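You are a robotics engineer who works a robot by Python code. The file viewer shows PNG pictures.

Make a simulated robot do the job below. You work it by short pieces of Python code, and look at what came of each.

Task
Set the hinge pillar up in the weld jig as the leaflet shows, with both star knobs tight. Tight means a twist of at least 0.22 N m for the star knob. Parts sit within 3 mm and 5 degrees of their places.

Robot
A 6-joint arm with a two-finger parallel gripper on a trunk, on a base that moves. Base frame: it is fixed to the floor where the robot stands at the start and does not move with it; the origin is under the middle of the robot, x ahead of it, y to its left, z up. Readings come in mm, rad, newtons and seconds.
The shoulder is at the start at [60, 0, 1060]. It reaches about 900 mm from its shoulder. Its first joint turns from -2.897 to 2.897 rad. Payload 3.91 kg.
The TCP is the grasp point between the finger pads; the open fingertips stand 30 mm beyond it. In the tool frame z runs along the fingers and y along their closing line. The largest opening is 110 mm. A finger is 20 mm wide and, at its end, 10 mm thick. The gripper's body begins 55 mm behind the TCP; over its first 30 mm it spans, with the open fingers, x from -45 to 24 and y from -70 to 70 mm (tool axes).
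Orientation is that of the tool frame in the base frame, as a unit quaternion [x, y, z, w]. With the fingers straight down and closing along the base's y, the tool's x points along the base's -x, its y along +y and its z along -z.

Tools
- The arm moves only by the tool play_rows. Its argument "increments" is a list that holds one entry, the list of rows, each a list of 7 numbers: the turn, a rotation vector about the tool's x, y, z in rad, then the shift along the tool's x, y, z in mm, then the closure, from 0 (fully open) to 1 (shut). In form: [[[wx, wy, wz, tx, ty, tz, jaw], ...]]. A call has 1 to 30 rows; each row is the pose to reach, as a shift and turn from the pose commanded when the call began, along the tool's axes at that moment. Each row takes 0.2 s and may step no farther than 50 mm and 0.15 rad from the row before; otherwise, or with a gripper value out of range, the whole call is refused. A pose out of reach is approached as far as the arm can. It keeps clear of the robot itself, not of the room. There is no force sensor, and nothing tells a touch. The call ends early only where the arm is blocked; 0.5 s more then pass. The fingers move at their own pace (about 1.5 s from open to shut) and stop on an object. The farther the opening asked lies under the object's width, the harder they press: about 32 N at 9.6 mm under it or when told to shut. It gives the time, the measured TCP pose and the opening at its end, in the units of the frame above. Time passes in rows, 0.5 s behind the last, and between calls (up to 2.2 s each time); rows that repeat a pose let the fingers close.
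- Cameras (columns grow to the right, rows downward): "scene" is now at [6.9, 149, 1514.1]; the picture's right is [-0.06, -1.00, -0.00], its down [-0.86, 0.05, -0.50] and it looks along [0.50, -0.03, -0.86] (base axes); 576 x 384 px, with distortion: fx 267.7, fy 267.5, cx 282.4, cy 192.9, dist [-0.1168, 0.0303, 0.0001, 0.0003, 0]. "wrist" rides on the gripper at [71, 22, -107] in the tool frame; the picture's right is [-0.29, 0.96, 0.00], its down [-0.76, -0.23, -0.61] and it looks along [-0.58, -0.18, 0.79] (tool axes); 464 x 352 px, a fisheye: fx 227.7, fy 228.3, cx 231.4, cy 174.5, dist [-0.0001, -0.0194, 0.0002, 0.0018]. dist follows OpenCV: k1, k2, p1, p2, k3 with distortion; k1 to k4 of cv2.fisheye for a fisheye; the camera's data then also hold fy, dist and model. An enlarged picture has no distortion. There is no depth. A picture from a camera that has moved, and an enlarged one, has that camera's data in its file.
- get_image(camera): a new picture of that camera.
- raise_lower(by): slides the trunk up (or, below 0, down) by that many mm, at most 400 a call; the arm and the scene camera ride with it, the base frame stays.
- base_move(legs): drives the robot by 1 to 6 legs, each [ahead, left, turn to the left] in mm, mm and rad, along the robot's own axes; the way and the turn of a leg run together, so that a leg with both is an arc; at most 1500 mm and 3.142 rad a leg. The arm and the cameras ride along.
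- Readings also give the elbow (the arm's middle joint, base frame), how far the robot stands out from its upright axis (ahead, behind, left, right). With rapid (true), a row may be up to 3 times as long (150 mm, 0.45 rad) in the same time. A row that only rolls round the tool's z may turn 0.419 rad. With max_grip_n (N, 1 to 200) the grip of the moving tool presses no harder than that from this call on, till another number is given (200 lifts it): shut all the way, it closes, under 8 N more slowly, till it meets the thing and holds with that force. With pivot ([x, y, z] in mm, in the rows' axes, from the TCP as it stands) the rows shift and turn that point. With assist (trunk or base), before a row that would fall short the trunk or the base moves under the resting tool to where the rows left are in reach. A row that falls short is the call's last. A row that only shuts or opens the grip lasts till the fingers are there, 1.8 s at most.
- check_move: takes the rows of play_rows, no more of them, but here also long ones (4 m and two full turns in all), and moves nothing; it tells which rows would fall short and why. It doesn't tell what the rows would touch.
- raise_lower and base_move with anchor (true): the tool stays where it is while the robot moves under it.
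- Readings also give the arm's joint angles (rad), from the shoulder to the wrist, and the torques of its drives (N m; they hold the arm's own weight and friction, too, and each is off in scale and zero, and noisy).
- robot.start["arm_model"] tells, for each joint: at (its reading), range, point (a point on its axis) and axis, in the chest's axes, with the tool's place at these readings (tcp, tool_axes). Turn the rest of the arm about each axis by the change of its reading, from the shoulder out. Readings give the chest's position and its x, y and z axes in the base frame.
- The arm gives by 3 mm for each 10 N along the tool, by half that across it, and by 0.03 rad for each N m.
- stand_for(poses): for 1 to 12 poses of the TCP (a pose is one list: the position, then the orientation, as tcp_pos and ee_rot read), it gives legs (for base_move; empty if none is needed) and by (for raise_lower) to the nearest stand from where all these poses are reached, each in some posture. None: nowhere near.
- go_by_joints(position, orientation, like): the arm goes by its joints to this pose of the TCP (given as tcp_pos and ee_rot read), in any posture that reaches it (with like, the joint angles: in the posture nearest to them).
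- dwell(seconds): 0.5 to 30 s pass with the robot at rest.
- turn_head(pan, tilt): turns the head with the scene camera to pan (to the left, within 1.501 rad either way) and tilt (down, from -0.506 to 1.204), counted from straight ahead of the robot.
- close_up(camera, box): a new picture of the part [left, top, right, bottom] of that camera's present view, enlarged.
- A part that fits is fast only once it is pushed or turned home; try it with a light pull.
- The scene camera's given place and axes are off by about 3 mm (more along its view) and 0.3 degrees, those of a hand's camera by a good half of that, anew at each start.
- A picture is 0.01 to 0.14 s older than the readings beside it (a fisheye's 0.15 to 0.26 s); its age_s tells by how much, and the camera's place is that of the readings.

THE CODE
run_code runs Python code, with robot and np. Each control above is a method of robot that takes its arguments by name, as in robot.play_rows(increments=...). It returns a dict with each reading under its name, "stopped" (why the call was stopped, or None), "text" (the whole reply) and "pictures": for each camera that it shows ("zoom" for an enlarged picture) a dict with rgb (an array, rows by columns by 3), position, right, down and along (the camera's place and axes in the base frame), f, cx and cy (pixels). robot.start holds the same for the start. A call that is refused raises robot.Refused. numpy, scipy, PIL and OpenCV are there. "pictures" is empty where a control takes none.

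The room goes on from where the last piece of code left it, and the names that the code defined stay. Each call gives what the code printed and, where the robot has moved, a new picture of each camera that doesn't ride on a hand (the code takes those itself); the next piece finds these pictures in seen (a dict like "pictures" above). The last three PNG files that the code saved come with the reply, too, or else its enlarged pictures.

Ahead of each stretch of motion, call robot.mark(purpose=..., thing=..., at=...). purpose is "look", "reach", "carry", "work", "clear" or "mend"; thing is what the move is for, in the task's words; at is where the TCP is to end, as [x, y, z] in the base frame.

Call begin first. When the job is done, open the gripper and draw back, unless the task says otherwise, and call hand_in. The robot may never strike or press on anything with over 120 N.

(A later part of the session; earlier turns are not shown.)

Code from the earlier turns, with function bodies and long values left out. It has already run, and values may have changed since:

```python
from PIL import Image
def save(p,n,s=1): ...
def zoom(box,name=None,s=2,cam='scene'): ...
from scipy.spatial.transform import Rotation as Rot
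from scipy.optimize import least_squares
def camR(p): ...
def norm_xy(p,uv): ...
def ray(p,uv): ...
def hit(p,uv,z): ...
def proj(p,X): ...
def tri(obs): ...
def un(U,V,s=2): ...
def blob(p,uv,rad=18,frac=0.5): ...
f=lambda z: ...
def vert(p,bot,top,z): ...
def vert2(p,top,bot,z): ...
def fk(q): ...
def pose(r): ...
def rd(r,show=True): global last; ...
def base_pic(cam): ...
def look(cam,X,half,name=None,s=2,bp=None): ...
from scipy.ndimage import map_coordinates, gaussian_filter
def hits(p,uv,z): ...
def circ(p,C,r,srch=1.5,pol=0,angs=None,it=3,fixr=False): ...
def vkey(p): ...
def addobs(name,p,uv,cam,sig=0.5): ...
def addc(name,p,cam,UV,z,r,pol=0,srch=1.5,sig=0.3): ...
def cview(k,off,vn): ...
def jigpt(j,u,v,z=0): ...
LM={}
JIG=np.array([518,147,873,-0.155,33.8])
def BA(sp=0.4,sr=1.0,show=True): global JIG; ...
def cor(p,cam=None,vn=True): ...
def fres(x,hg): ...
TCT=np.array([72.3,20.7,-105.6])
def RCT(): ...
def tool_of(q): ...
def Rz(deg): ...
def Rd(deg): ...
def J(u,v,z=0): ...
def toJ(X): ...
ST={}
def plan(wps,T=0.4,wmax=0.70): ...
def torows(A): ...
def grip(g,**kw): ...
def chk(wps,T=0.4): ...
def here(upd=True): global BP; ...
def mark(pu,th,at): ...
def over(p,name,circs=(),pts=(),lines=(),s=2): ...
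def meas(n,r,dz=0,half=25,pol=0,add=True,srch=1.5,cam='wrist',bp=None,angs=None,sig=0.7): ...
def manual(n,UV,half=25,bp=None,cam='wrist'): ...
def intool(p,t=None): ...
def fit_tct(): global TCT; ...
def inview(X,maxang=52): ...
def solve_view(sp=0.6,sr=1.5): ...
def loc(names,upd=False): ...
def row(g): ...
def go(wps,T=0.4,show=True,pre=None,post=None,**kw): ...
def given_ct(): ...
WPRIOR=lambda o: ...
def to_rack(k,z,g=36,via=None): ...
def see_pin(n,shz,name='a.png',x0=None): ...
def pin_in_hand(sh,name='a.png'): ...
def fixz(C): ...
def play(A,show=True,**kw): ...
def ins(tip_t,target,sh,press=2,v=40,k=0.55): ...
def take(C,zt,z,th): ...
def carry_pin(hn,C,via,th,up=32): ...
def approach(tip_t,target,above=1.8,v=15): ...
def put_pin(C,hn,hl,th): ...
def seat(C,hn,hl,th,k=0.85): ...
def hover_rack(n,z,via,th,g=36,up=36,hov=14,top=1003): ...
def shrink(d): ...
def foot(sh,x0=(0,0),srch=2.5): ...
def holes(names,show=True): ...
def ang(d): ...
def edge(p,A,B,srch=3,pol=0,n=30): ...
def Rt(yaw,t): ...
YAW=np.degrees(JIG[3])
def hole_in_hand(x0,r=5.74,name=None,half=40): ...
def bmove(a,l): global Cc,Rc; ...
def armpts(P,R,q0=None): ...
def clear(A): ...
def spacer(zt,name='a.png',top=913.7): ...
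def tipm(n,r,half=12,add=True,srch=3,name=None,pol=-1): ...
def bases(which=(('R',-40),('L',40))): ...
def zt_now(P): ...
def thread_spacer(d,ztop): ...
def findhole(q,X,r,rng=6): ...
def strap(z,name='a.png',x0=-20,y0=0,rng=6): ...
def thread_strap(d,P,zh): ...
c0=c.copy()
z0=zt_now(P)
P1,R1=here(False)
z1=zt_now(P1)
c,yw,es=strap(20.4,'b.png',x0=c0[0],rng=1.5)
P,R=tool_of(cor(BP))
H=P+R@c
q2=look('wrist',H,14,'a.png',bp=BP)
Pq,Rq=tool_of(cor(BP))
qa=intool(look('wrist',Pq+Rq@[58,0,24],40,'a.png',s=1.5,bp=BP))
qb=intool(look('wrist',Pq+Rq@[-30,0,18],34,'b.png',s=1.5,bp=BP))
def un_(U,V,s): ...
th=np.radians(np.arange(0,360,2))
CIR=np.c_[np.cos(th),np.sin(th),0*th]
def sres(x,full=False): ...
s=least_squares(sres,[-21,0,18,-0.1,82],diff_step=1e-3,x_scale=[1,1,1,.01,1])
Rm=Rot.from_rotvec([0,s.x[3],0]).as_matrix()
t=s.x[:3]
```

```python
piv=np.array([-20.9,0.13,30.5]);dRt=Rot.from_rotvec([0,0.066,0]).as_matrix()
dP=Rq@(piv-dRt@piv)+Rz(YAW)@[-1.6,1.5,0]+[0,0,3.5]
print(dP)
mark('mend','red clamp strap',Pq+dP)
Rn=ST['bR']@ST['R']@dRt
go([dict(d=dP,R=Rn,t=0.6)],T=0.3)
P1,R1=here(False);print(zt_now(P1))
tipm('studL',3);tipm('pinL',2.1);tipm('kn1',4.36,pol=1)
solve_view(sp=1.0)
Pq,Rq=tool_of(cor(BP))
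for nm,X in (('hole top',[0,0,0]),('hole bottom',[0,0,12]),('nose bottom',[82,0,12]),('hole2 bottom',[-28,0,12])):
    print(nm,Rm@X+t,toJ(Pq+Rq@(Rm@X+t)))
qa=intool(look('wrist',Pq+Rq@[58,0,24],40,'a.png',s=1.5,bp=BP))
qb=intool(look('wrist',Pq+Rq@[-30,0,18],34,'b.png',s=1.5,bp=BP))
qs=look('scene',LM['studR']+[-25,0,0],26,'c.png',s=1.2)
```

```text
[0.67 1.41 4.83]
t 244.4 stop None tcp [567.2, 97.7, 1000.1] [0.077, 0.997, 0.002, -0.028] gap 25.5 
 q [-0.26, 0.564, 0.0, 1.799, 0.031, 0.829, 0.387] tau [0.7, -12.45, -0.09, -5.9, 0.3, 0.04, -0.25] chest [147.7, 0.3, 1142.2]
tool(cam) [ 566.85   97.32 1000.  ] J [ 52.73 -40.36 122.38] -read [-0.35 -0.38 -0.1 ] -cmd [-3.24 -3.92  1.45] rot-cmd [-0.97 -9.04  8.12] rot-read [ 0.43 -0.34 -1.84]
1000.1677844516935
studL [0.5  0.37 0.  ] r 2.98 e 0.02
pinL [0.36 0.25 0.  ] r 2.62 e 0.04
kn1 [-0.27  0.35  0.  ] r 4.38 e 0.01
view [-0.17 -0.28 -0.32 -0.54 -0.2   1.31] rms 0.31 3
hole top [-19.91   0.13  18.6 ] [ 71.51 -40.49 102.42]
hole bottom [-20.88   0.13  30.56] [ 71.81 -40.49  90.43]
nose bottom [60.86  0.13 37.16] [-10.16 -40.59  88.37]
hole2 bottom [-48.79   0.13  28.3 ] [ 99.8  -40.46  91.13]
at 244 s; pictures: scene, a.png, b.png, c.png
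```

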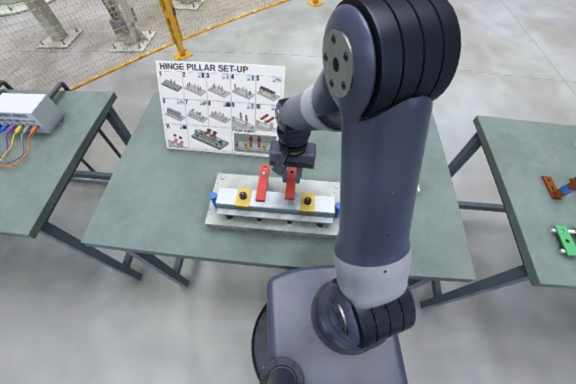

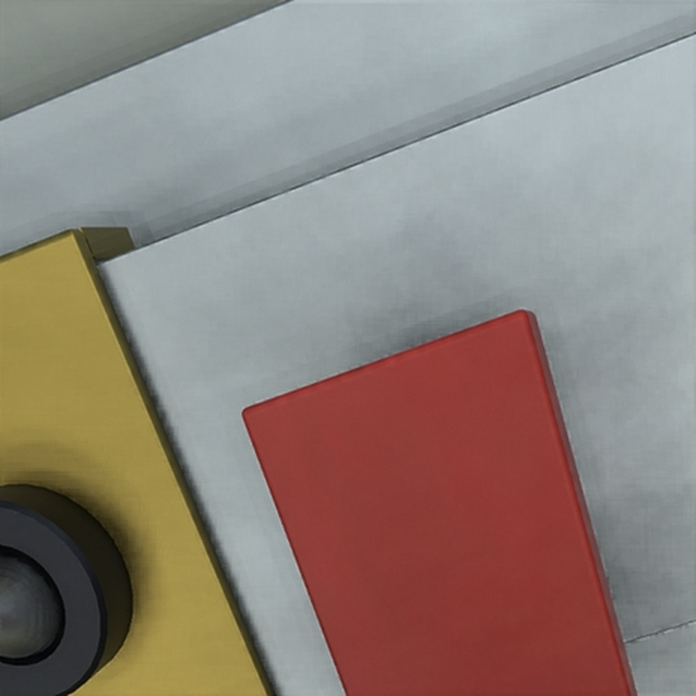

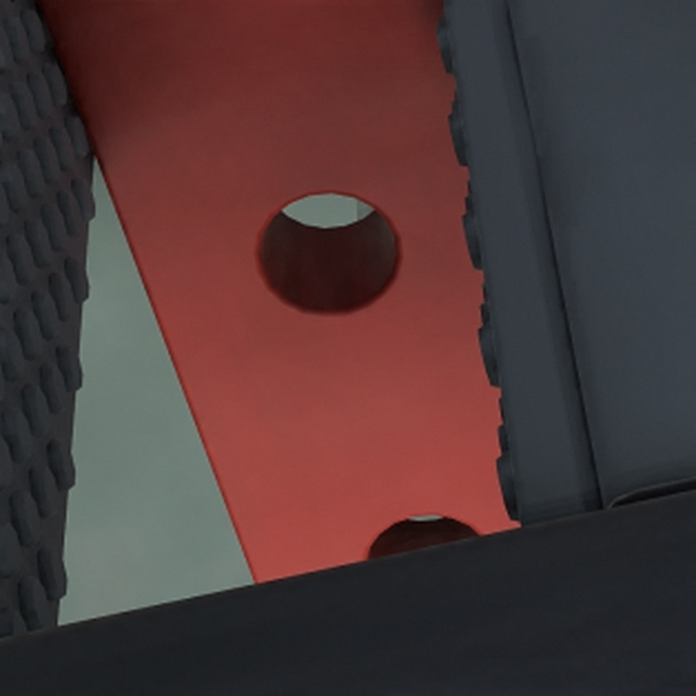

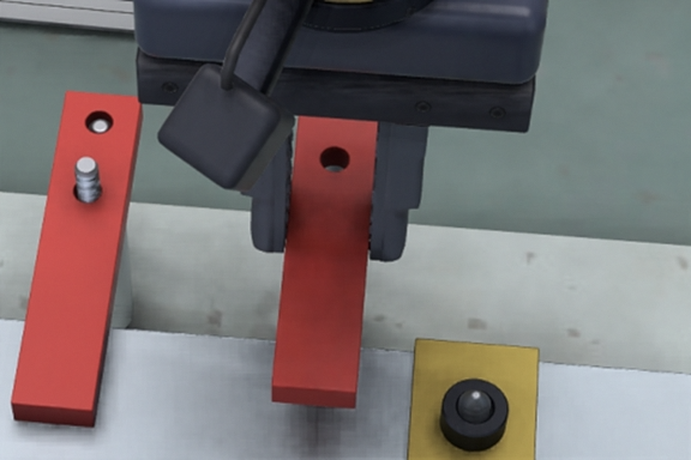

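```python
def sfit(top,bot,h2,nose,x0=[-21,0,18,-0.1,82]):
    def sres(x):
        Rm=Rot.from_rotvec([0,x[3],0]).as_matrix();t=np.array(x[:3])
        f=lambda X:np.atleast_2d(X)@Rm.T+t
        r=[]
        def dc(q,C,rad,pts):
            uv=proj(q,f(np.array(C)+rad*CIR))
            for p_ in pts:
                u=un_(*p_,1.5);d=np.linalg.norm(uv-u,axis=1);k=d.argmin();tn=uv[(k+1)%180]-uv[k-1];tn/=np.linalg.norm(tn)
                dd=u-uv[k];r.append(tn[0]*dd[1]-tn[1]*dd[0])
        dc(qb,[0,0,0],4.8,top);dc(qb,[0,0,12],4.72,bot);dc(qb,[-28,0,0],4.8,h2)
        for p_,X in zip(nose,([x[4],-13,0.3],[x[4],13,0.3])):r.extend(0.5*(proj(qa,f(X))[0]-un_(*p_,1.5)))
        r.append((x[4]-82)/0.3)
        return np.array(r)
    s=least_squares(sres,x0,diff_step=1e-3,x_scale=[1,1,1,.01,1]);print(s.x,np.degrees(s.x[3]),s.fun)
    Rm=Rot.from_rotvec([0,s.x[3],0]).as_matrix();t=s.x[:3]
    for nm,X in (('hole top',[0,0,0]),('hole bottom',[0,0,12]),('nose bottom',[82,0,12]),('hole2 bottom',[-28,0,12])):
        print(nm,Rm@X+t,toJ(Pq+Rq@(Rm@X+t)))
    return Rm,t
Rm,t=sfit([(256,253),(401,250),(328,193),(328,313),(282,210),(375,208)],[(328,228),(300,223),(357,221)],[(426,515),(368,557),(478,538)],[(243,412),(527,311)])
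print(Rot.from_matrix(Rq@Rm@Rd(YAW).T).as_rotvec())
ps=base_pic('scene');qs=look('scene',LM['studR']+[0,0,8],8,None,bp=ps)
over(cor(qs,'scene'),'c.png',[(Pq+Rq@t,4.72),(LM['studR'],3)],s=1.5)
qs2=look('scene',LM['studL'],8,None,bp=ps)
over(cor(qs2,'scene'),'d.png',[(LM['studL'],3)],s=1.5)
```

```text
[-19.54   0.07  17.35  -0.13  81.94] -7.201885048910865 [-1.37 -1.42 -0.12  1.09  0.87 -0.11 -0.18 -0.49  0.41 -1.42  1.53  1.82  0.35 -0.15  0.64 -0.31 -0.21]
hole top [-19.54   0.07  17.35] [ 71.21 -40.54 103.69]
hole bottom [-21.04   0.07  29.25] [ 72.05 -40.55  91.72]
nose bottom [60.31  0.07 39.53] [ -9.75 -40.65  85.98]
hole2 bottom [-48.82   0.07  25.74] [ 99.98 -40.51  93.68]
[-0.01 -0.07  0.  ]
at 244 s; pictures: c.png, d.png
```

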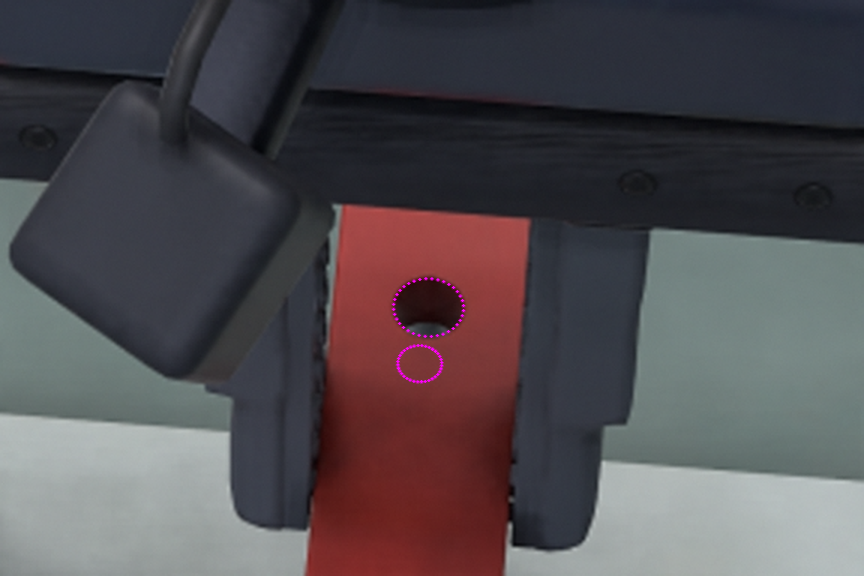

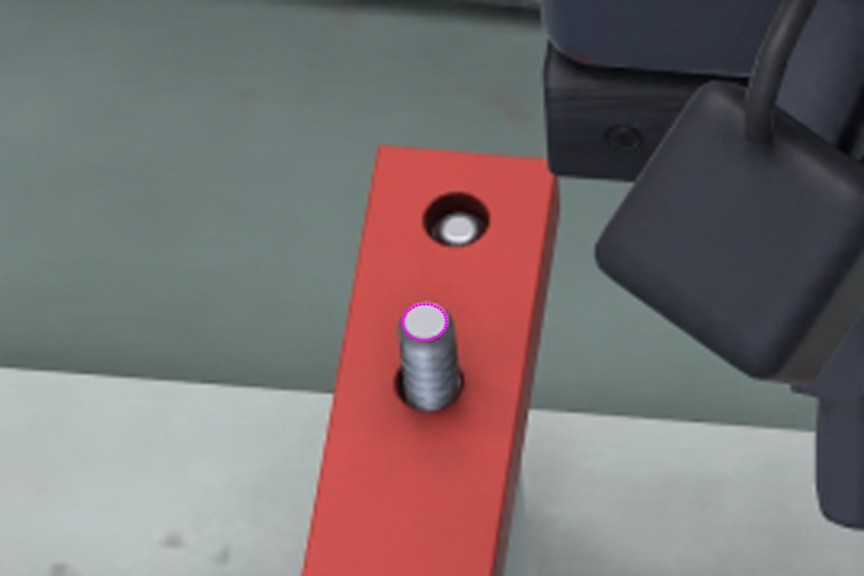

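```python
piv=Rm@[0,0,12]+t;dRt=Rot.from_rotvec([0,0.058,0]).as_matrix()
dP=Rq@(piv-dRt@piv)+Rz(YAW)@[-1.9,0.5,0]+[0,0,3.6]
print(dP)
mark('mend','red clamp strap',Pq+dP)
Rn=ST['bR']@ST['R']@dRt
go([dict(d=[0,0,3.6],t=0.2),dict(d=dP-[0,0,3.6],R=Rn,t=0.5)],T=0.25)
def loc():
    global Pq,Rq,qa,qb
    P1,R1=here(False);print(zt_now(P1))
    tipm('studL',3);tipm('pinL',2.1);tipm('kn1',4.36,pol=1)
    solve_view(sp=1.0)
    Pq,Rq=tool_of(cor(BP))
    for nm,X in (('hole top',[0,0,0]),('hole bottom',[0,0,12]),('nose bottom',[82,0,12]),('hole2 bottom',[-28,0,12])):
        print(nm,Rm@X+t,toJ(Pq+Rq@(Rm@X+t)))
    qa=intool(look('wrist',Pq+Rq@[58,0,24],40,None,bp=BP))
    qb=intool(look('wrist',Pq+Rq@[-30,0,18],34,None,bp=BP))
    f=lambda X:np.atleast_2d(X)@Rm.T+t
    over(qb,'b.png',pts=list(f(4.8*CIR[::15]))+list(f(4.72*CIR[::15]+[0,0,12]))+list(f(4.8*CIR[::15]+[-28,0,0])),s=1.5)
    over(qa,'a.png',pts=list(f([[82,-13,.3],[82,13,.3]])),s=1.5)
    qs=look('scene',LM['studR']+[-25,0,0],26,'c.png',s=1.2)
loc()
```

```text
[-0.03  0.51  4.67]
t 245.6 stop None tcp [566.9, 99.6, 1001.8] [0.077, 0.995, 0.005, -0.061] gap 25.5 
 q [-0.248, 0.586, 0.0, 1.758, 0.059, 0.909, 0.36] tau [1.42, -15.34, -0.03, -6.51, -0.09, 0.24, -0.24] chest [148.2, 0.7, 1142.3]
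tool(cam) [ 567.44   98.92 1003.04] J [ 53.06 -38.7  125.42] -read [ 0.54 -0.68  1.24] -cmd [-2.63 -2.84 -0.19] rot-cmd [-0.63 -2.37  8.83] rot-read [-1.43 -1.81 -0.79]
1002.2401525749959
studL [1.36 0.91 0.  ] r 2.99 e 0.01
pinL [0.87 0.37 0.  ] r 2.28 e 0.08
kn1 [-1.17 -1.78  0.  ] r 4.42 e 0.02
view [-0.06 -0.34 -2.    0.43 -1.06  1.48] rms 1.30 3
hole top [-19.54   0.07  17.35] [ 70.53 -38.78 103.91]
hole bottom [-21.04   0.07  29.25] [ 70.6  -38.78  91.92]
nose bottom [60.31  0.07 39.53] [-11.4  -38.95  91.41]
hole2 bottom [-48.82   0.07  25.74] [ 98.6  -38.72  92.09]
at 246 s; pictures: scene, b.png, a.png, c.png
```

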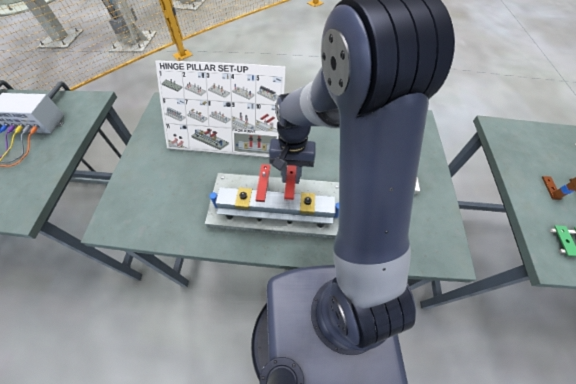

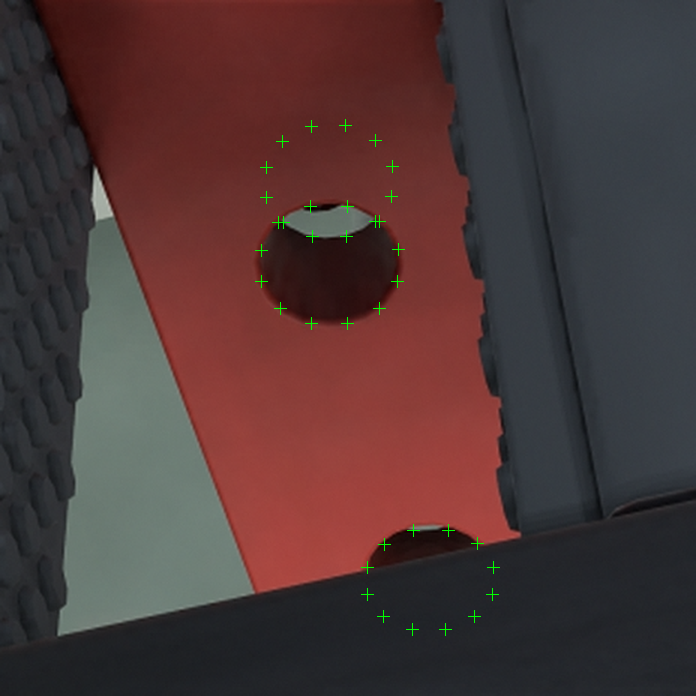

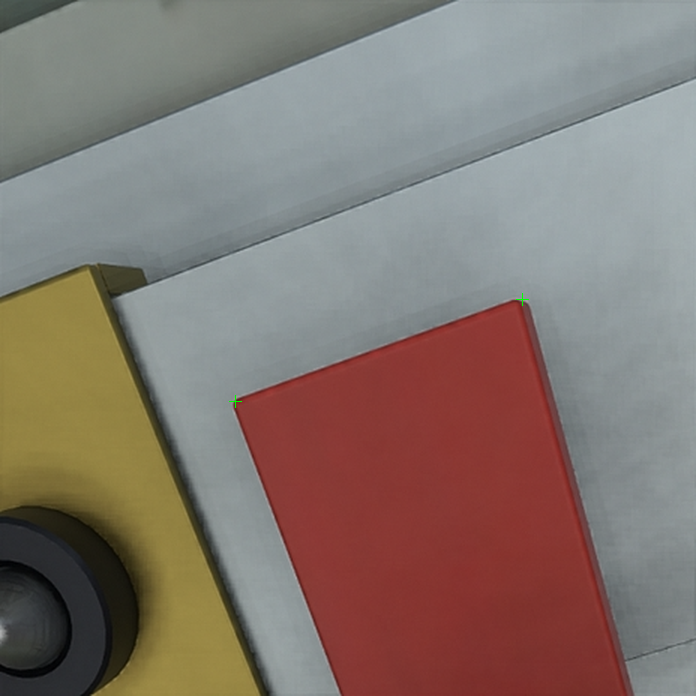

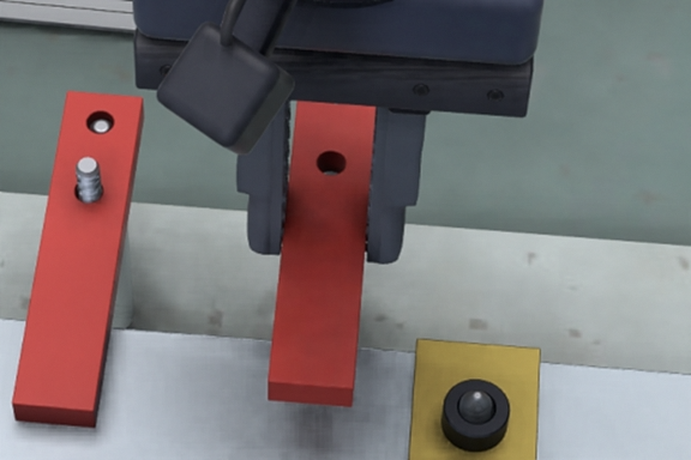

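```python
ps=base_pic('scene');qs=cor(look('scene',LM['studR']+[0,0,8],8,None,bp=ps),'scene')
Hs=Pq+Rq@t
C,rr,e=circ(qs,Hs,4.75,1.0,1,angs=list(range(-120,121,5)),fixr=True);print('scene hole',toJ(C),rr,e)
qs2=cor(look('scene',LM['studL'],8,None,bp=ps),'scene')
C2,rr,e=circ(qs2,LM['studL'],3,0.8,-1);print('scene studL',toJ(C2),rr,e,toJ(LM['studL']))
over(qs,'c.png',[(C,4.75),(LM['studR'],3)],s=1.5)
q2=cor(look('wrist',Hs,10,None,bp=BP));over(q2,'a.png',[(LM['studR'],3),(LM['studR']-[0,0,1],4)],s=1.5)
```

```text
scene hole [ 69.71 -39.17 103.91] 4.75 0.05370834856114204
scene studL [70.27 39.97 91.19] 2.9791954484634844 0.02225695313693543 [69.85 40.07 91.19]
at 246 s; pictures: c.png, a.png
```

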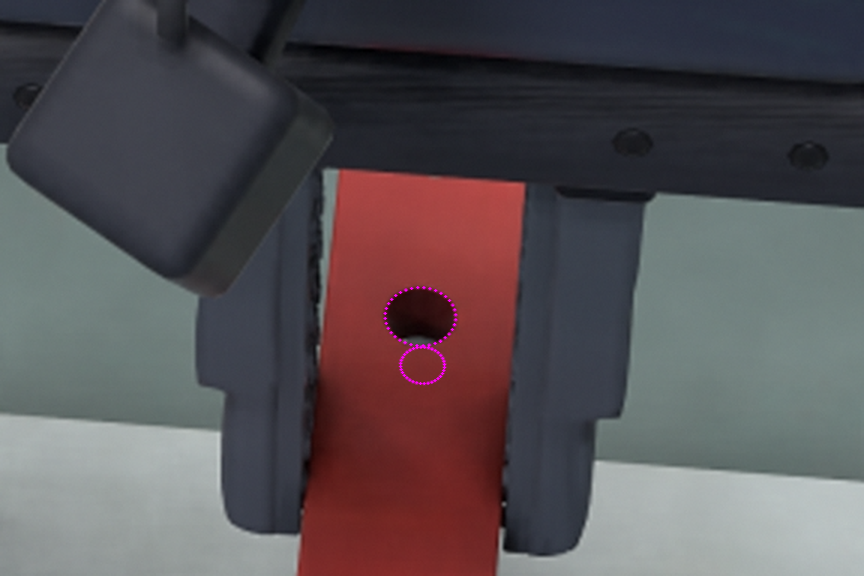

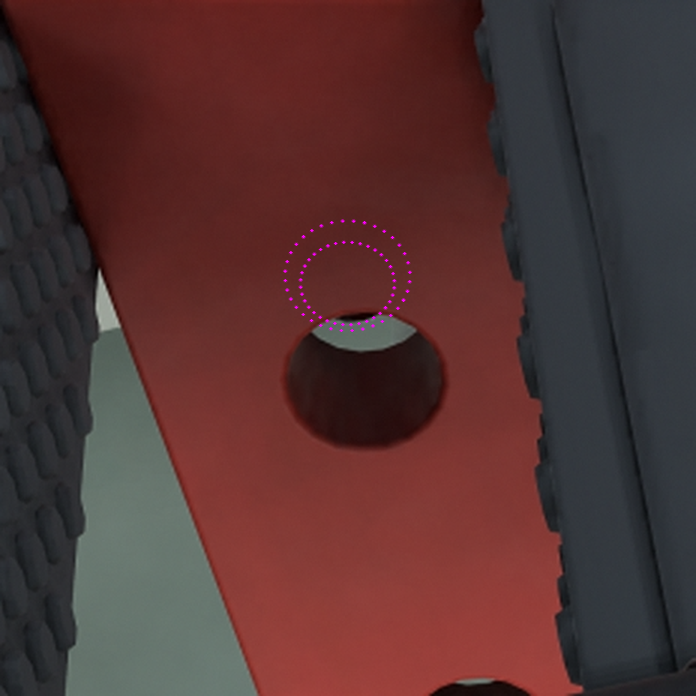

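```python
mark('carry','red clamp strap',Pq+[0,-0.6,-28.5])
go([dict(d=Rz(YAW)@[-0.2,-0.6,-8],v=16)],T=0.3)
loc()
```

```text
t 246.7 stop None tcp [567.4, 98.2, 993.5] [0.077, 0.995, 0.005, -0.06] gap 25.5 
 q [-0.248, 0.6, 0.0, 1.766, 0.061, 0.887, 0.356] tau [1.23, -14.32, -0.1, -5.85, 0.07, 0.39, -0.23] chest [148.1, 0.6, 1142.3]
tool(cam) [566.16  98.91 995.4 ] J [ 51.8  -38.9  117.78] -read [-1.24  0.71  1.9 ] -cmd [-3.62 -2.29  0.17] rot-cmd [-0.99 -3.26  9.46] rot-read [-1.63 -0.71 -0.14]
994.5062254888434
studL [0.65 0.77 0.  ] r 2.99 e 0.01
pinL [0.49 0.33 0.  ] r 2.32 e 0.09
kn1 [-0.01  0.13  0.  ] r 4.38 e 0.01
view [-0.22 -0.55 -0.61 -0.3   0.06  0.38] rms 0.09 2
hole top [-19.54   0.07  17.35] [ 69.   -39.42  97.62]
hole bottom [-21.04   0.07  29.25] [ 69.07 -39.43  85.62]
nose bottom [60.31  0.07 39.53] [-12.92 -39.56  85.12]
hole2 bottom [-48.82   0.07  25.74] [ 97.07 -39.38  85.79]
at 247 s; pictures: scene, b.png, a.png, c.png
```

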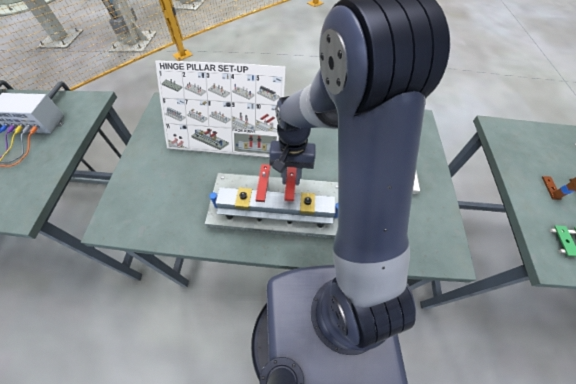

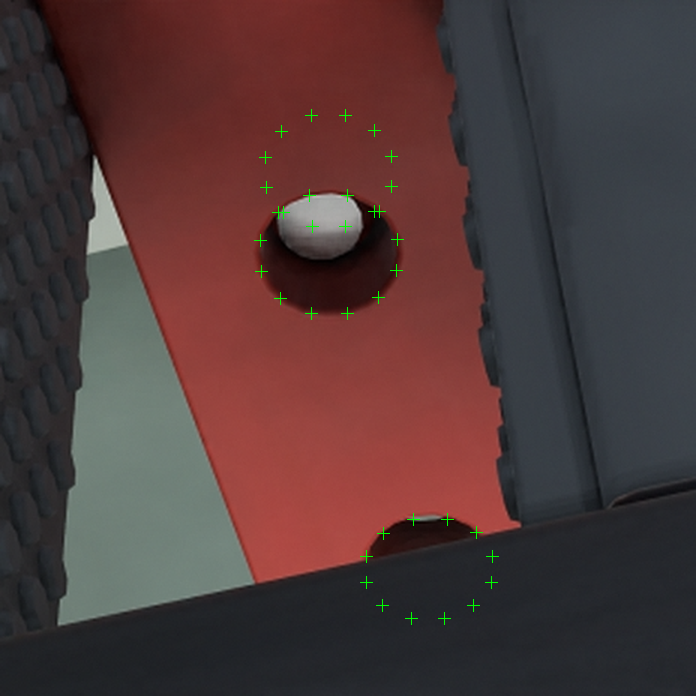

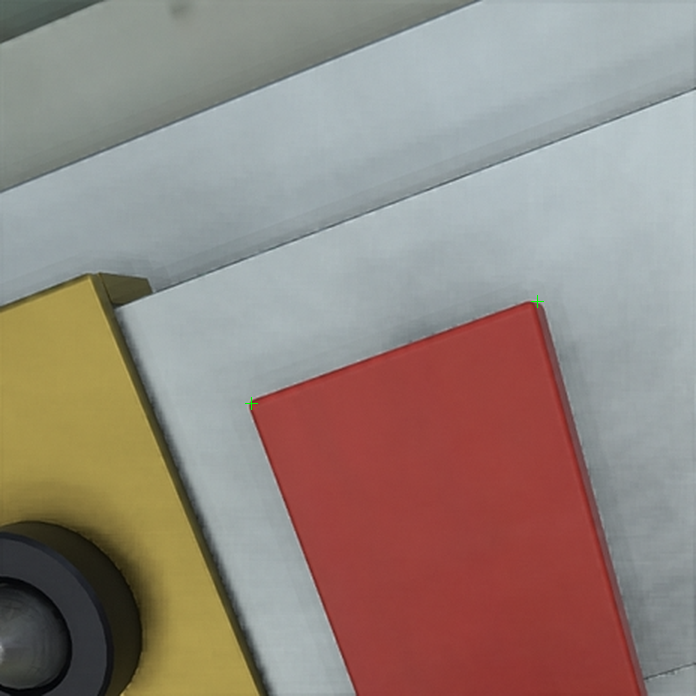

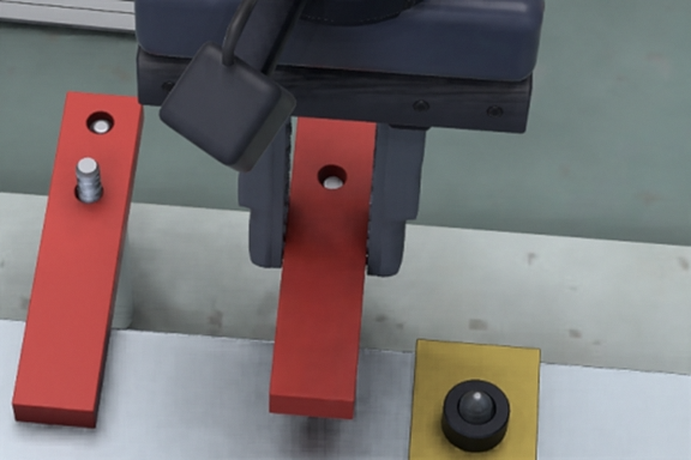

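```python
go([dict(d=Rz(YAW)@[0.5,-0.2,-22.3],v=28)],T=0.3)
loc()
```

```text
t 248.2 stop None tcp [566.5, 97.2, 973.3] [0.078, 0.995, 0.004, -0.059] gap 25.5 
 q [-0.248, 0.649, 0.0, 1.775, 0.061, 0.826, 0.354] tau [-0.03, -13.44, -0.1, -5.2, 0.19, 0.22, -0.23] chest [147.9, 0.5, 1142.4]
tool(cam) [566.36  96.95 972.58] J [ 52.3  -40.81  94.96] -read [-0.14 -0.25 -0.72] -cmd [-3.88 -3.97 -0.34] rot-cmd [-1.84 -6.22  8.25] rot-read [-0.2  -1.85  0.52]
973.0746336095905
studL [ 0.35 -0.3   0.  ] r 2.98 e 0.01
pinL [-0.14  0.13  0.  ] r 2.00 e 0.23
kn1 [0.55 0.66 0.  ] r 4.36 e 0.01
view [-0.53  0.16  0.39 -0.59  0.2   0.72] rms 0.14 2
hole top [-19.54   0.07  17.35] [ 69.14 -40.71  75.86]
hole bottom [-21.04   0.07  29.25] [ 69.25 -40.73  63.86]
nose bottom [60.31  0.07 39.53] [-12.74 -40.79  63.12]
hole2 bottom [-48.82   0.07  25.74] [ 97.25 -40.71  64.12]
at 248 s; pictures: scene, b.png, a.png, c.png
```

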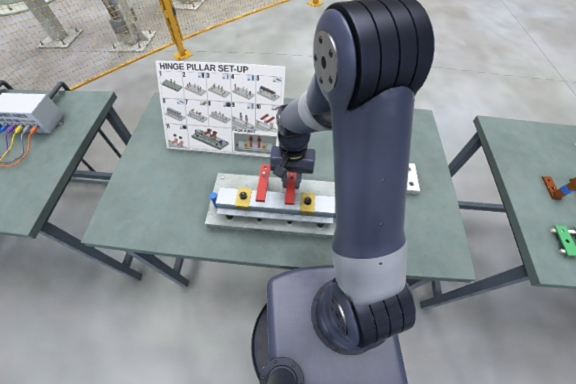

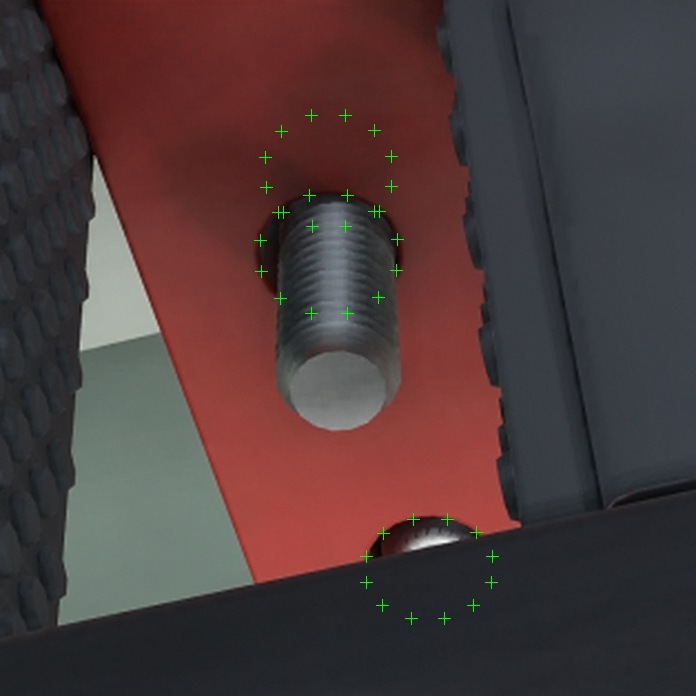

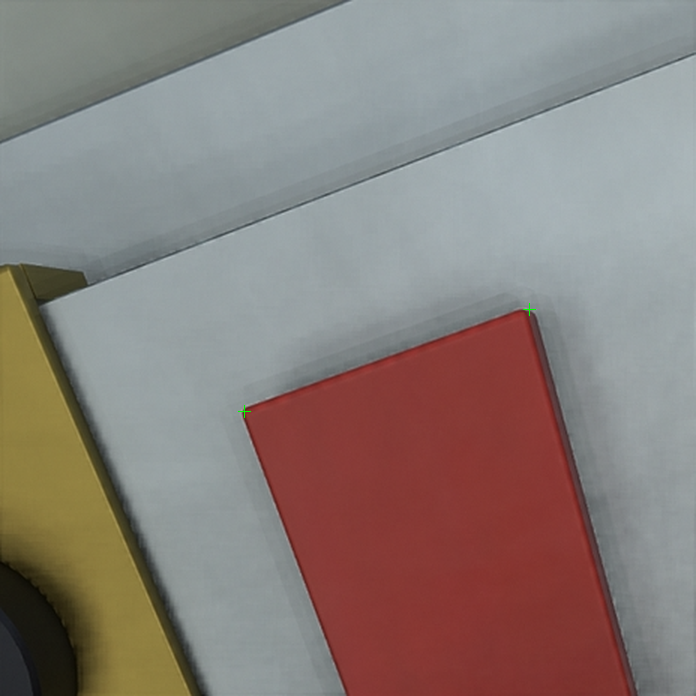

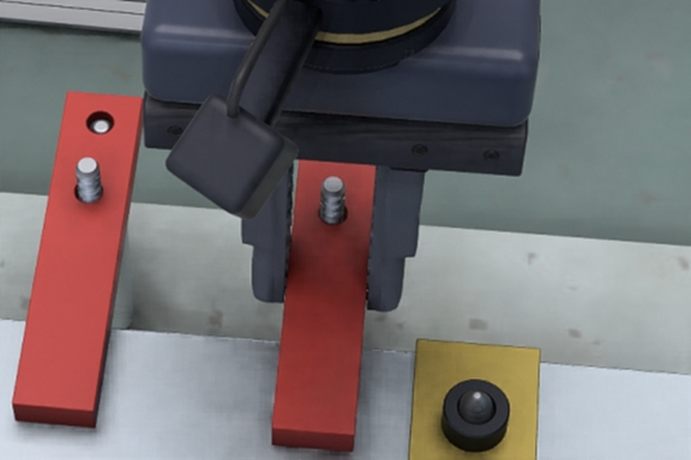

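```python
K2=np.array([774.6,-133.5,868.9])
w=[dict(d=[0,0,55],v=150),dict(p=[720,-70,1020],R=Rd(70),g=62),dict(p=[K2[0],K2[1],960],R=Rd(88)),dict(p=[K2[0],K2[1],908],v=120)]
clear(plan(w));chk(w)
q=look('wrist',LM['kn1'],18,'k.png',s=1.6,bp=BP)
```

```text
rows 19 arm axis to leaflet 220, hand to leaflet 144, min elbow 1.00 end q [ 0.22  1.14  0.    1.   -0.    1.   -1.75]
19 every row is in reach
at 248 s; pictures: scene, k.png
```

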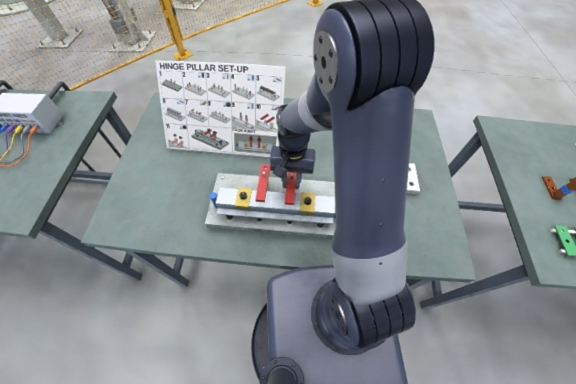

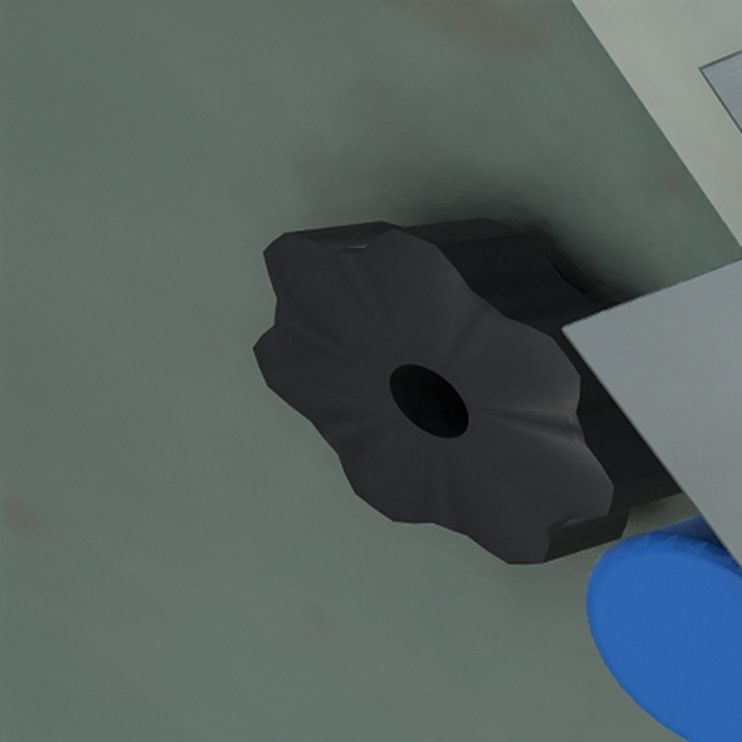

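```python
mark('clear','red clamp strap',Pq+[0,0,55])
ST['bp']=np.array([-2.8,-2.3,-2.0])
g0=ST['gap'];ST['gap']=42.
w=[dict(d=[0,0,55],v=150),dict(p=[720,-70,1020],R=Rd(70),g=62),dict(p=[K2[0],K2[1],960],R=Rd(88)),dict(p=[K2[0],K2[1],908],v=120)]
ST['gap']=g0
grip(42.)
mark('reach','star knob',[K2[0],K2[1],908])
go(w)
P,R=here(False);print(zt_now(P))
Image.fromarray(BP['rgb']).resize((928,704),Image.LANCZOS).save('w.png')
q=look('wrist',K2,50,'k.png',s=1.8,bp=BP)
qs=look('scene',J(30,0,70),45,'c.png',s=1.6)
```

```text
t 248.8 stop None tcp [565.8, 97.5, 972.1] [0.078, 0.995, 0.008, -0.063] gap 41.7 
 q [-0.243, 0.656, 0.0, 1.773, 0.073, 0.831, 0.34] tau [1.27, -13.73, -0.09, -5.71, 0.05, 0.17, -0.22] chest [148.0, 0.6, 1142.3]
t 253.5 stop None tcp [775.6, -133.7, 907.1] [-0.694, 0.72, 0.001, 0.001] gap 62.2 
 q [0.225, 1.138, 0.0, 1.011, 0.005, 0.993, -1.766] tau [0.71, -22.21, -0.1, -7.0, -0.16, -0.1, -0.15] chest [148.6, -0.8, 1142.0]
tool(cam) [ 774.14 -132.94  906.56] J [ 293.25 -235.66   28.94] -read [-1.46  0.76 -0.54] -cmd [-3.26 -1.74 -3.44] rot-cmd [5.39 1.44 8.68] rot-read [2.06 0.5  2.04]
907.1826113677089
at 254 s; pictures: scene, w.png, k.png, c.png
```

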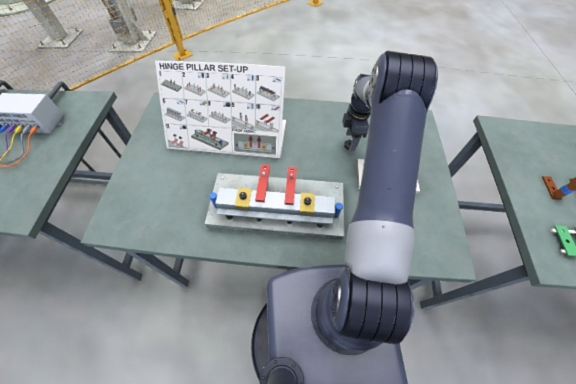

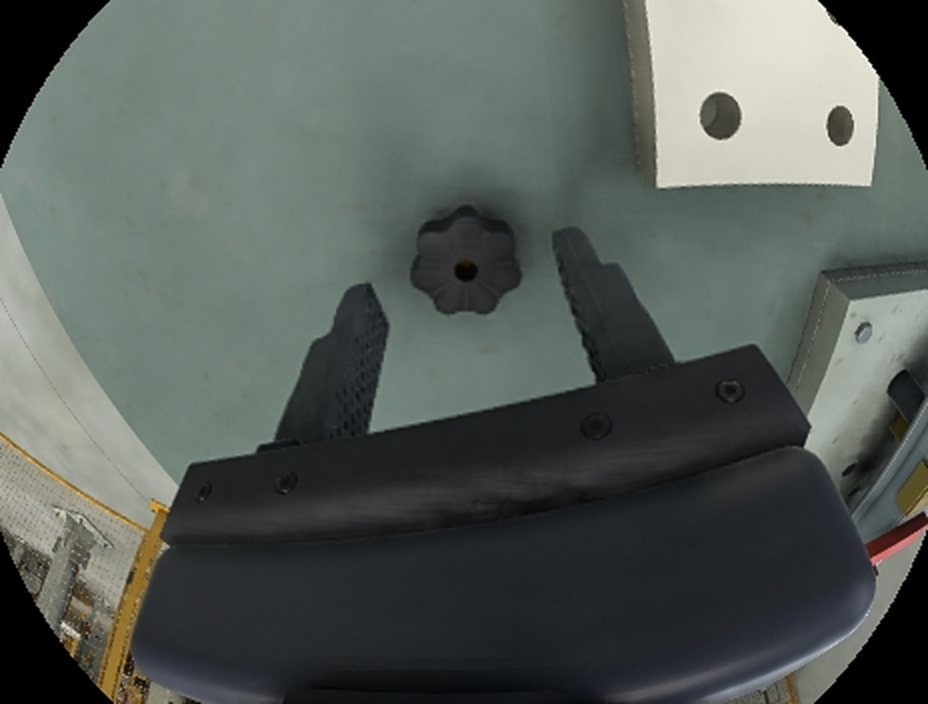

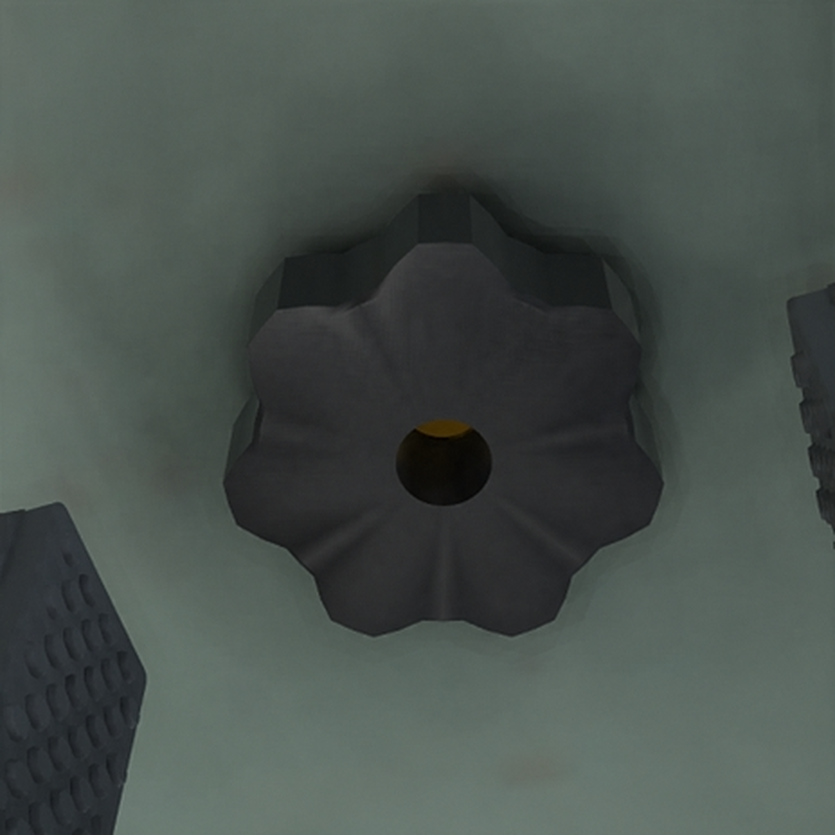

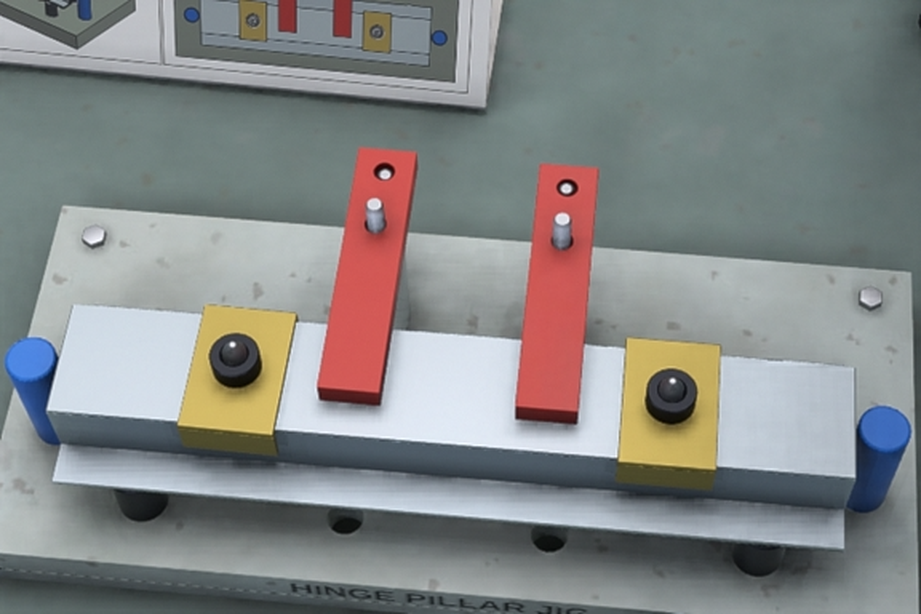

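```python
zk=zt_now(P)-868.9
qk=intool(q)
qh=intool(look('wrist',K2,14,None,bp=BP))
c,r,e=circ(qh,findhole(qh,[0,0,zk],4.36,5),4.36,0.9,1);print(c,r,e)
pts=[(415,243),(474,244),(612,308),(641,346),(663,483),(650,524),(556,622),(512,636),(375,636),(332,621),(237,524),(223,483),(249,347),(277,309),(443,620),(300,552),(585,555),(262,420),(626,420)]
for u,v in pts:
    X=hit(qk,un(u,v,1.8),zk+0.5)-c;print((u,v),'r %.1f a %.1f'%(np.linalg.norm(X[:2]),ang(X)))
for zz in (12,14,16,19):
    X=hit(qk,un(445,194,1.8),zk+zz)-c;print(zz,X)
ps=base_pic('scene');zoom([160,122,290,160],'a.png',2,'scene');zoom([162,130,192,152],'b.png',1.5,'scene');zoom([186,124,236,156],'c.png',1.5,'scene')
```

```text
[-0.4  -0.07 38.28] 4.369451379908589 0.018511422086479712
(415, 243) r 20.6 a 9.8
(474, 244) r 20.5 a 23.7
(612, 308) r 20.6 a 61.4
(641, 346) r 20.5 a 73.8
(663, 483) r 20.4 a 113.2
(650, 524) r 20.5 a 125.6
(556, 622) r 20.7 a 164.5
(512, 636) r 20.3 a 177.2
(375, 636) r 20.2 a -144.1
(332, 621) r 20.4 a -131.4
(237, 524) r 20.4 a -92.0
(223, 483) r 20.5 a -79.6
(249, 347) r 20.4 a -40.3
(277, 309) r 20.5 a -28.0
(443, 620) r 17.2 a -163.3
(300, 552) r 16.6 a -108.5
(585, 555) r 16.7 a 143.2
(262, 420) r 16.9 a -59.2
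(626, 420) r 16.9 a 92.8
12 [19.63  6.02 12.  ]
14 [18.95  5.84 14.  ]
16 [18.27  5.65 16.  ]
19 [17.24  5.37 19.  ]
at 254 s; pictures: a.png, b.png, c.png
```

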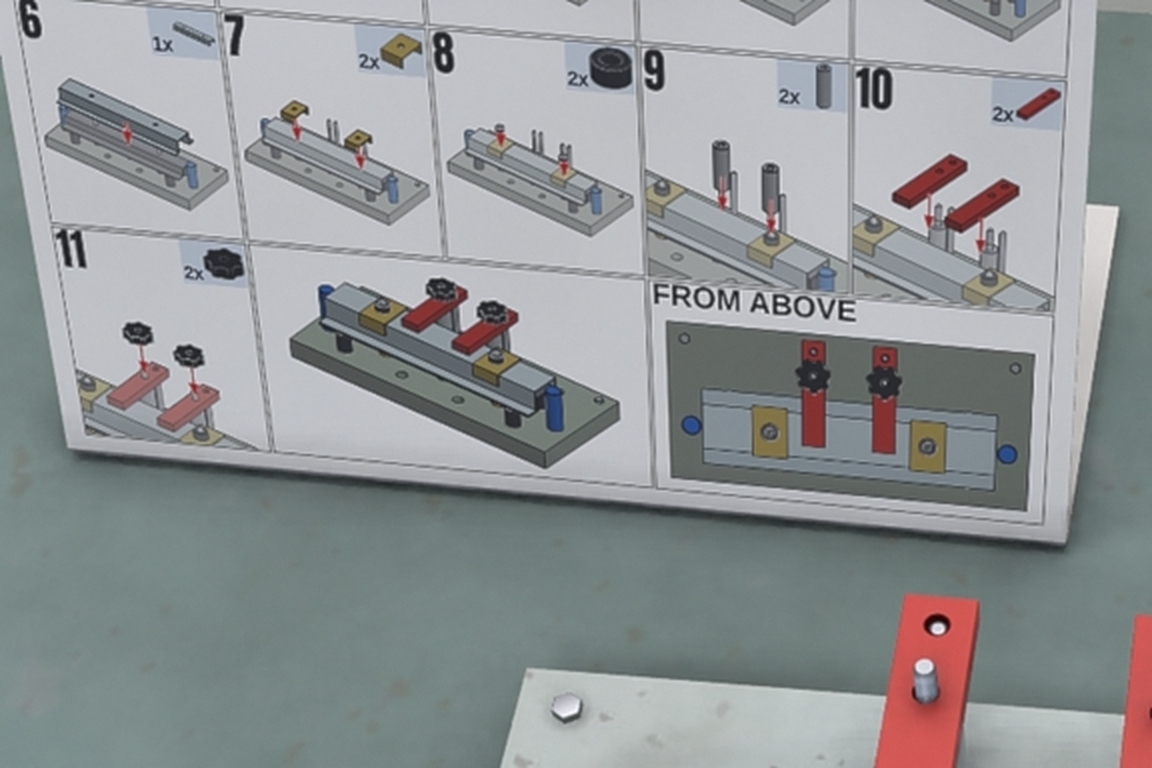

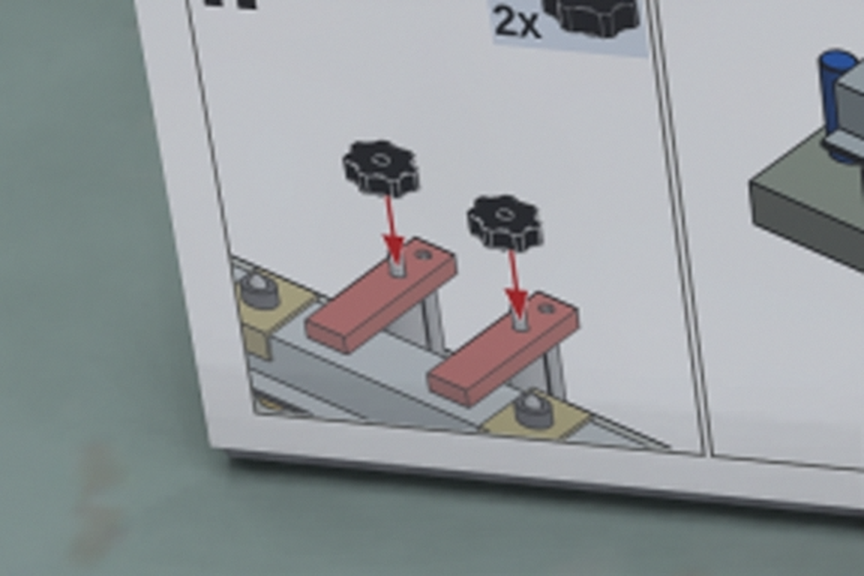

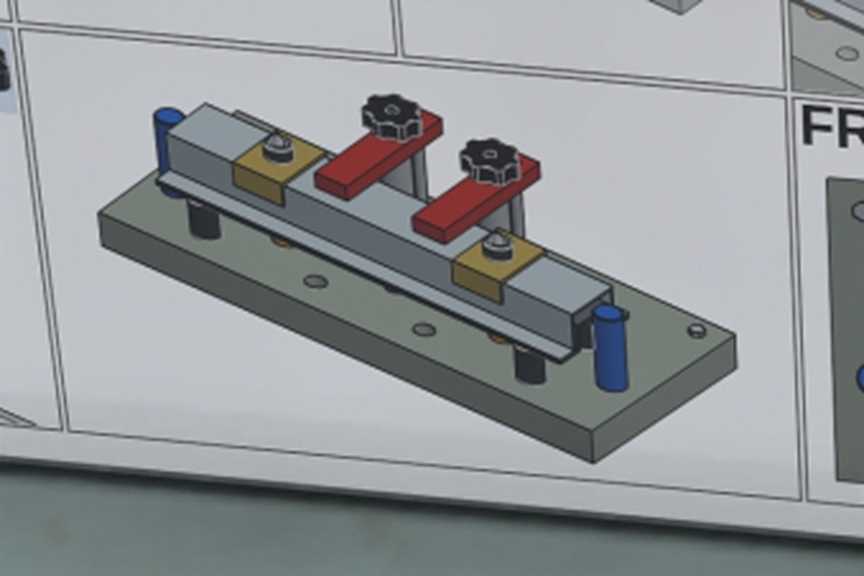

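```python
def Rtz(a): return Rot.from_rotvec([0,0,a]).as_matrix()
def lobes(q,c,z):
    g=gaussian_filter(q['rgb'].astype(float),(1,1,0));best=None
    for a in np.arange(0,360/7,0.5):
        t1=np.radians(a+np.arange(7)*360/7);t2=t1+np.pi/7
        f=lambda t,r:(lambda uv:np.stack([map_coordinates(g[...,k],[uv[:,1],uv[:,0]],order=1,mode='nearest') for k in range(3)],1))(proj(q,np.c_[c[0]+r*np.cos(t),c[1]+r*np.sin(t),0*t+z+.4]))
        sc=0
        for da in (-0.1,0,0.1):
            sc+=np.minimum(np.linalg.norm(f(t1+da,19.6)-f(t1+da,21.4),axis=1),40).sum()
        for da in (-0.04,0.04):
            sc+=np.minimum(np.linalg.norm(f(t2+da,16.0)-f(t2+da,18.0),axis=1),40).sum()
        if best is None or sc>best[0]:best=(sc,a)
    return best[1]
def outline(c,z,a):
    t=np.radians(a+np.arange(7)[:,None]*360/7+np.array([-6.4,6.4,25.7])).ravel();r=np.tile([20.5,20.5,16.8],7)
    return np.c_[c[0]+r*np.cos(t),c[1]+r*np.sin(t),0*t+z+.4]
def knob(z,name='k.png',x0=0,y0=0,rng=3):
    P,R=tool_of(cor(BP));q=intool(look('wrist',P+R@[x0,y0,z],55,bp=BP));qh=intool(look('wrist',P+R@[x0,y0,z],15,bp=BP))
    c,r,e=circ(qh,findhole(qh,[x0,y0,z],4.36,rng),4.36,0.9,1)
    a=lobes(q,c,z);zr=TCT[2]+(z-TCT[2])*4.365/r
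    print('knob hole',c,'r %.3f e %.2f lobe %.1f z by r %.1f'%(r,e,a,zr))
    if name:over(q,name,[(c,r)],pts=outline(c,z,a),s=1.6)
    return c,a,r
c,a,r=knob(zk,None)
d=R@[c[0],c[1]-0.5,0];z0=zt_now(P)
mark('reach','star knob',[P[0]+d[0],P[1]+d[1],884])
go([dict(d=[d[0],d[1],884.0-z0],R=ST['bR']@ST['R']@Rtz(np.radians(3.9)),v=55,g=52)],T=0.3,post=0)
P,R=here(False);print(zt_now(P))
c,a,r=knob(zt_now(P)-868.9)
```

```text
knob hole [-0.4  -0.08 38.28] r 4.371 e 0.02 lobe 19.5 z by r 38.1
t 255.3 stop None tcp [775.3, -131.8, 883.5] [-0.668, 0.744, 0.002, 0.0] gap 36.7 
 q [0.222, 1.183, 0.0, 1.0, 0.003, 0.962, -1.691] tau [0.77, -22.86, -0.27, -6.8, -0.11, -0.12, -0.24] chest [148.6, -0.9, 1142.0]
tool(cam) [ 775.04 -130.85  884.5 ] J [ 293.81 -233.45    6.88] -read [-0.26  0.95  1.  ] -cmd [-2.95 -0.03 -2.32] rot-cmd [5.72 3.65 4.37] rot-read [ 2.23 -0.01  0.44]
884.1761422311074
knob hole [ 1.76  0.02 15.28] r 4.376 e 0.01 lobe 15.0 z by r 15.0
at 255 s; pictures: scene, k.png
```

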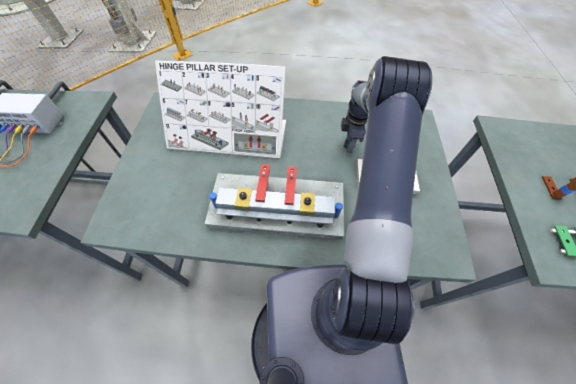

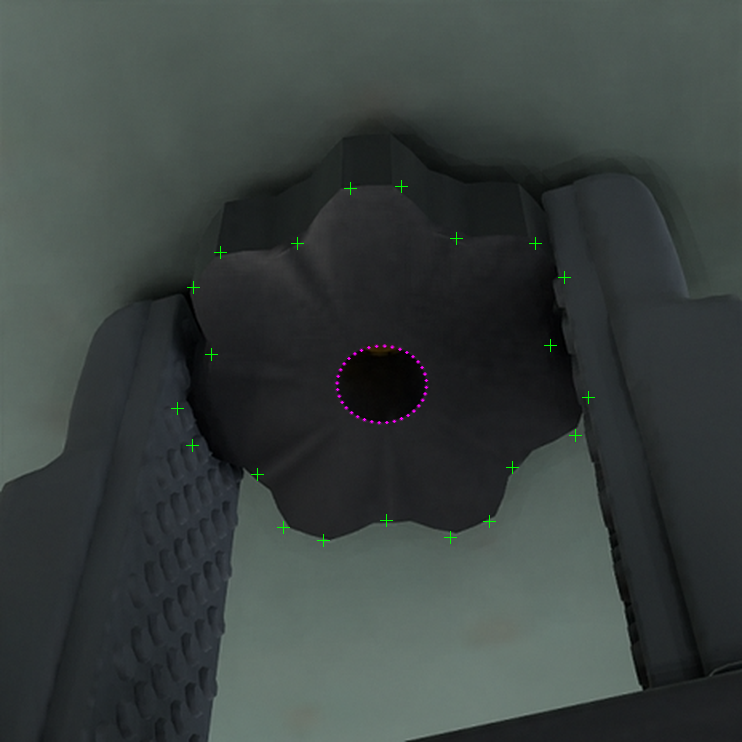

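```python
ck=c.copy();ck[2]=15.15
ST['bp']=np.array([-3.8,-2.6,-0.8])
YK=176.
T=LM['studL']-Rd(YK)@[ck[0],ck[1],0];T[2]=JIG[2]+91.3+5+34.45
w=[dict(d=[0,0,70],v=170,R=Rd(97)),dict(p=[700,-20,1030],R=Rd(128)),dict(p=[T[0],T[1],1030],R=Rd(YK)),dict(p=T,v=70)]
clear(plan(w));chk(w)
```

```text
rows 16 arm axis to leaflet 206, hand to leaflet 111, min elbow 1.00 end q [-0.43  0.63  0.    1.64 -0.    0.87 -2.63]
16 every row is in reach
at 255 s; pictures: scene
```

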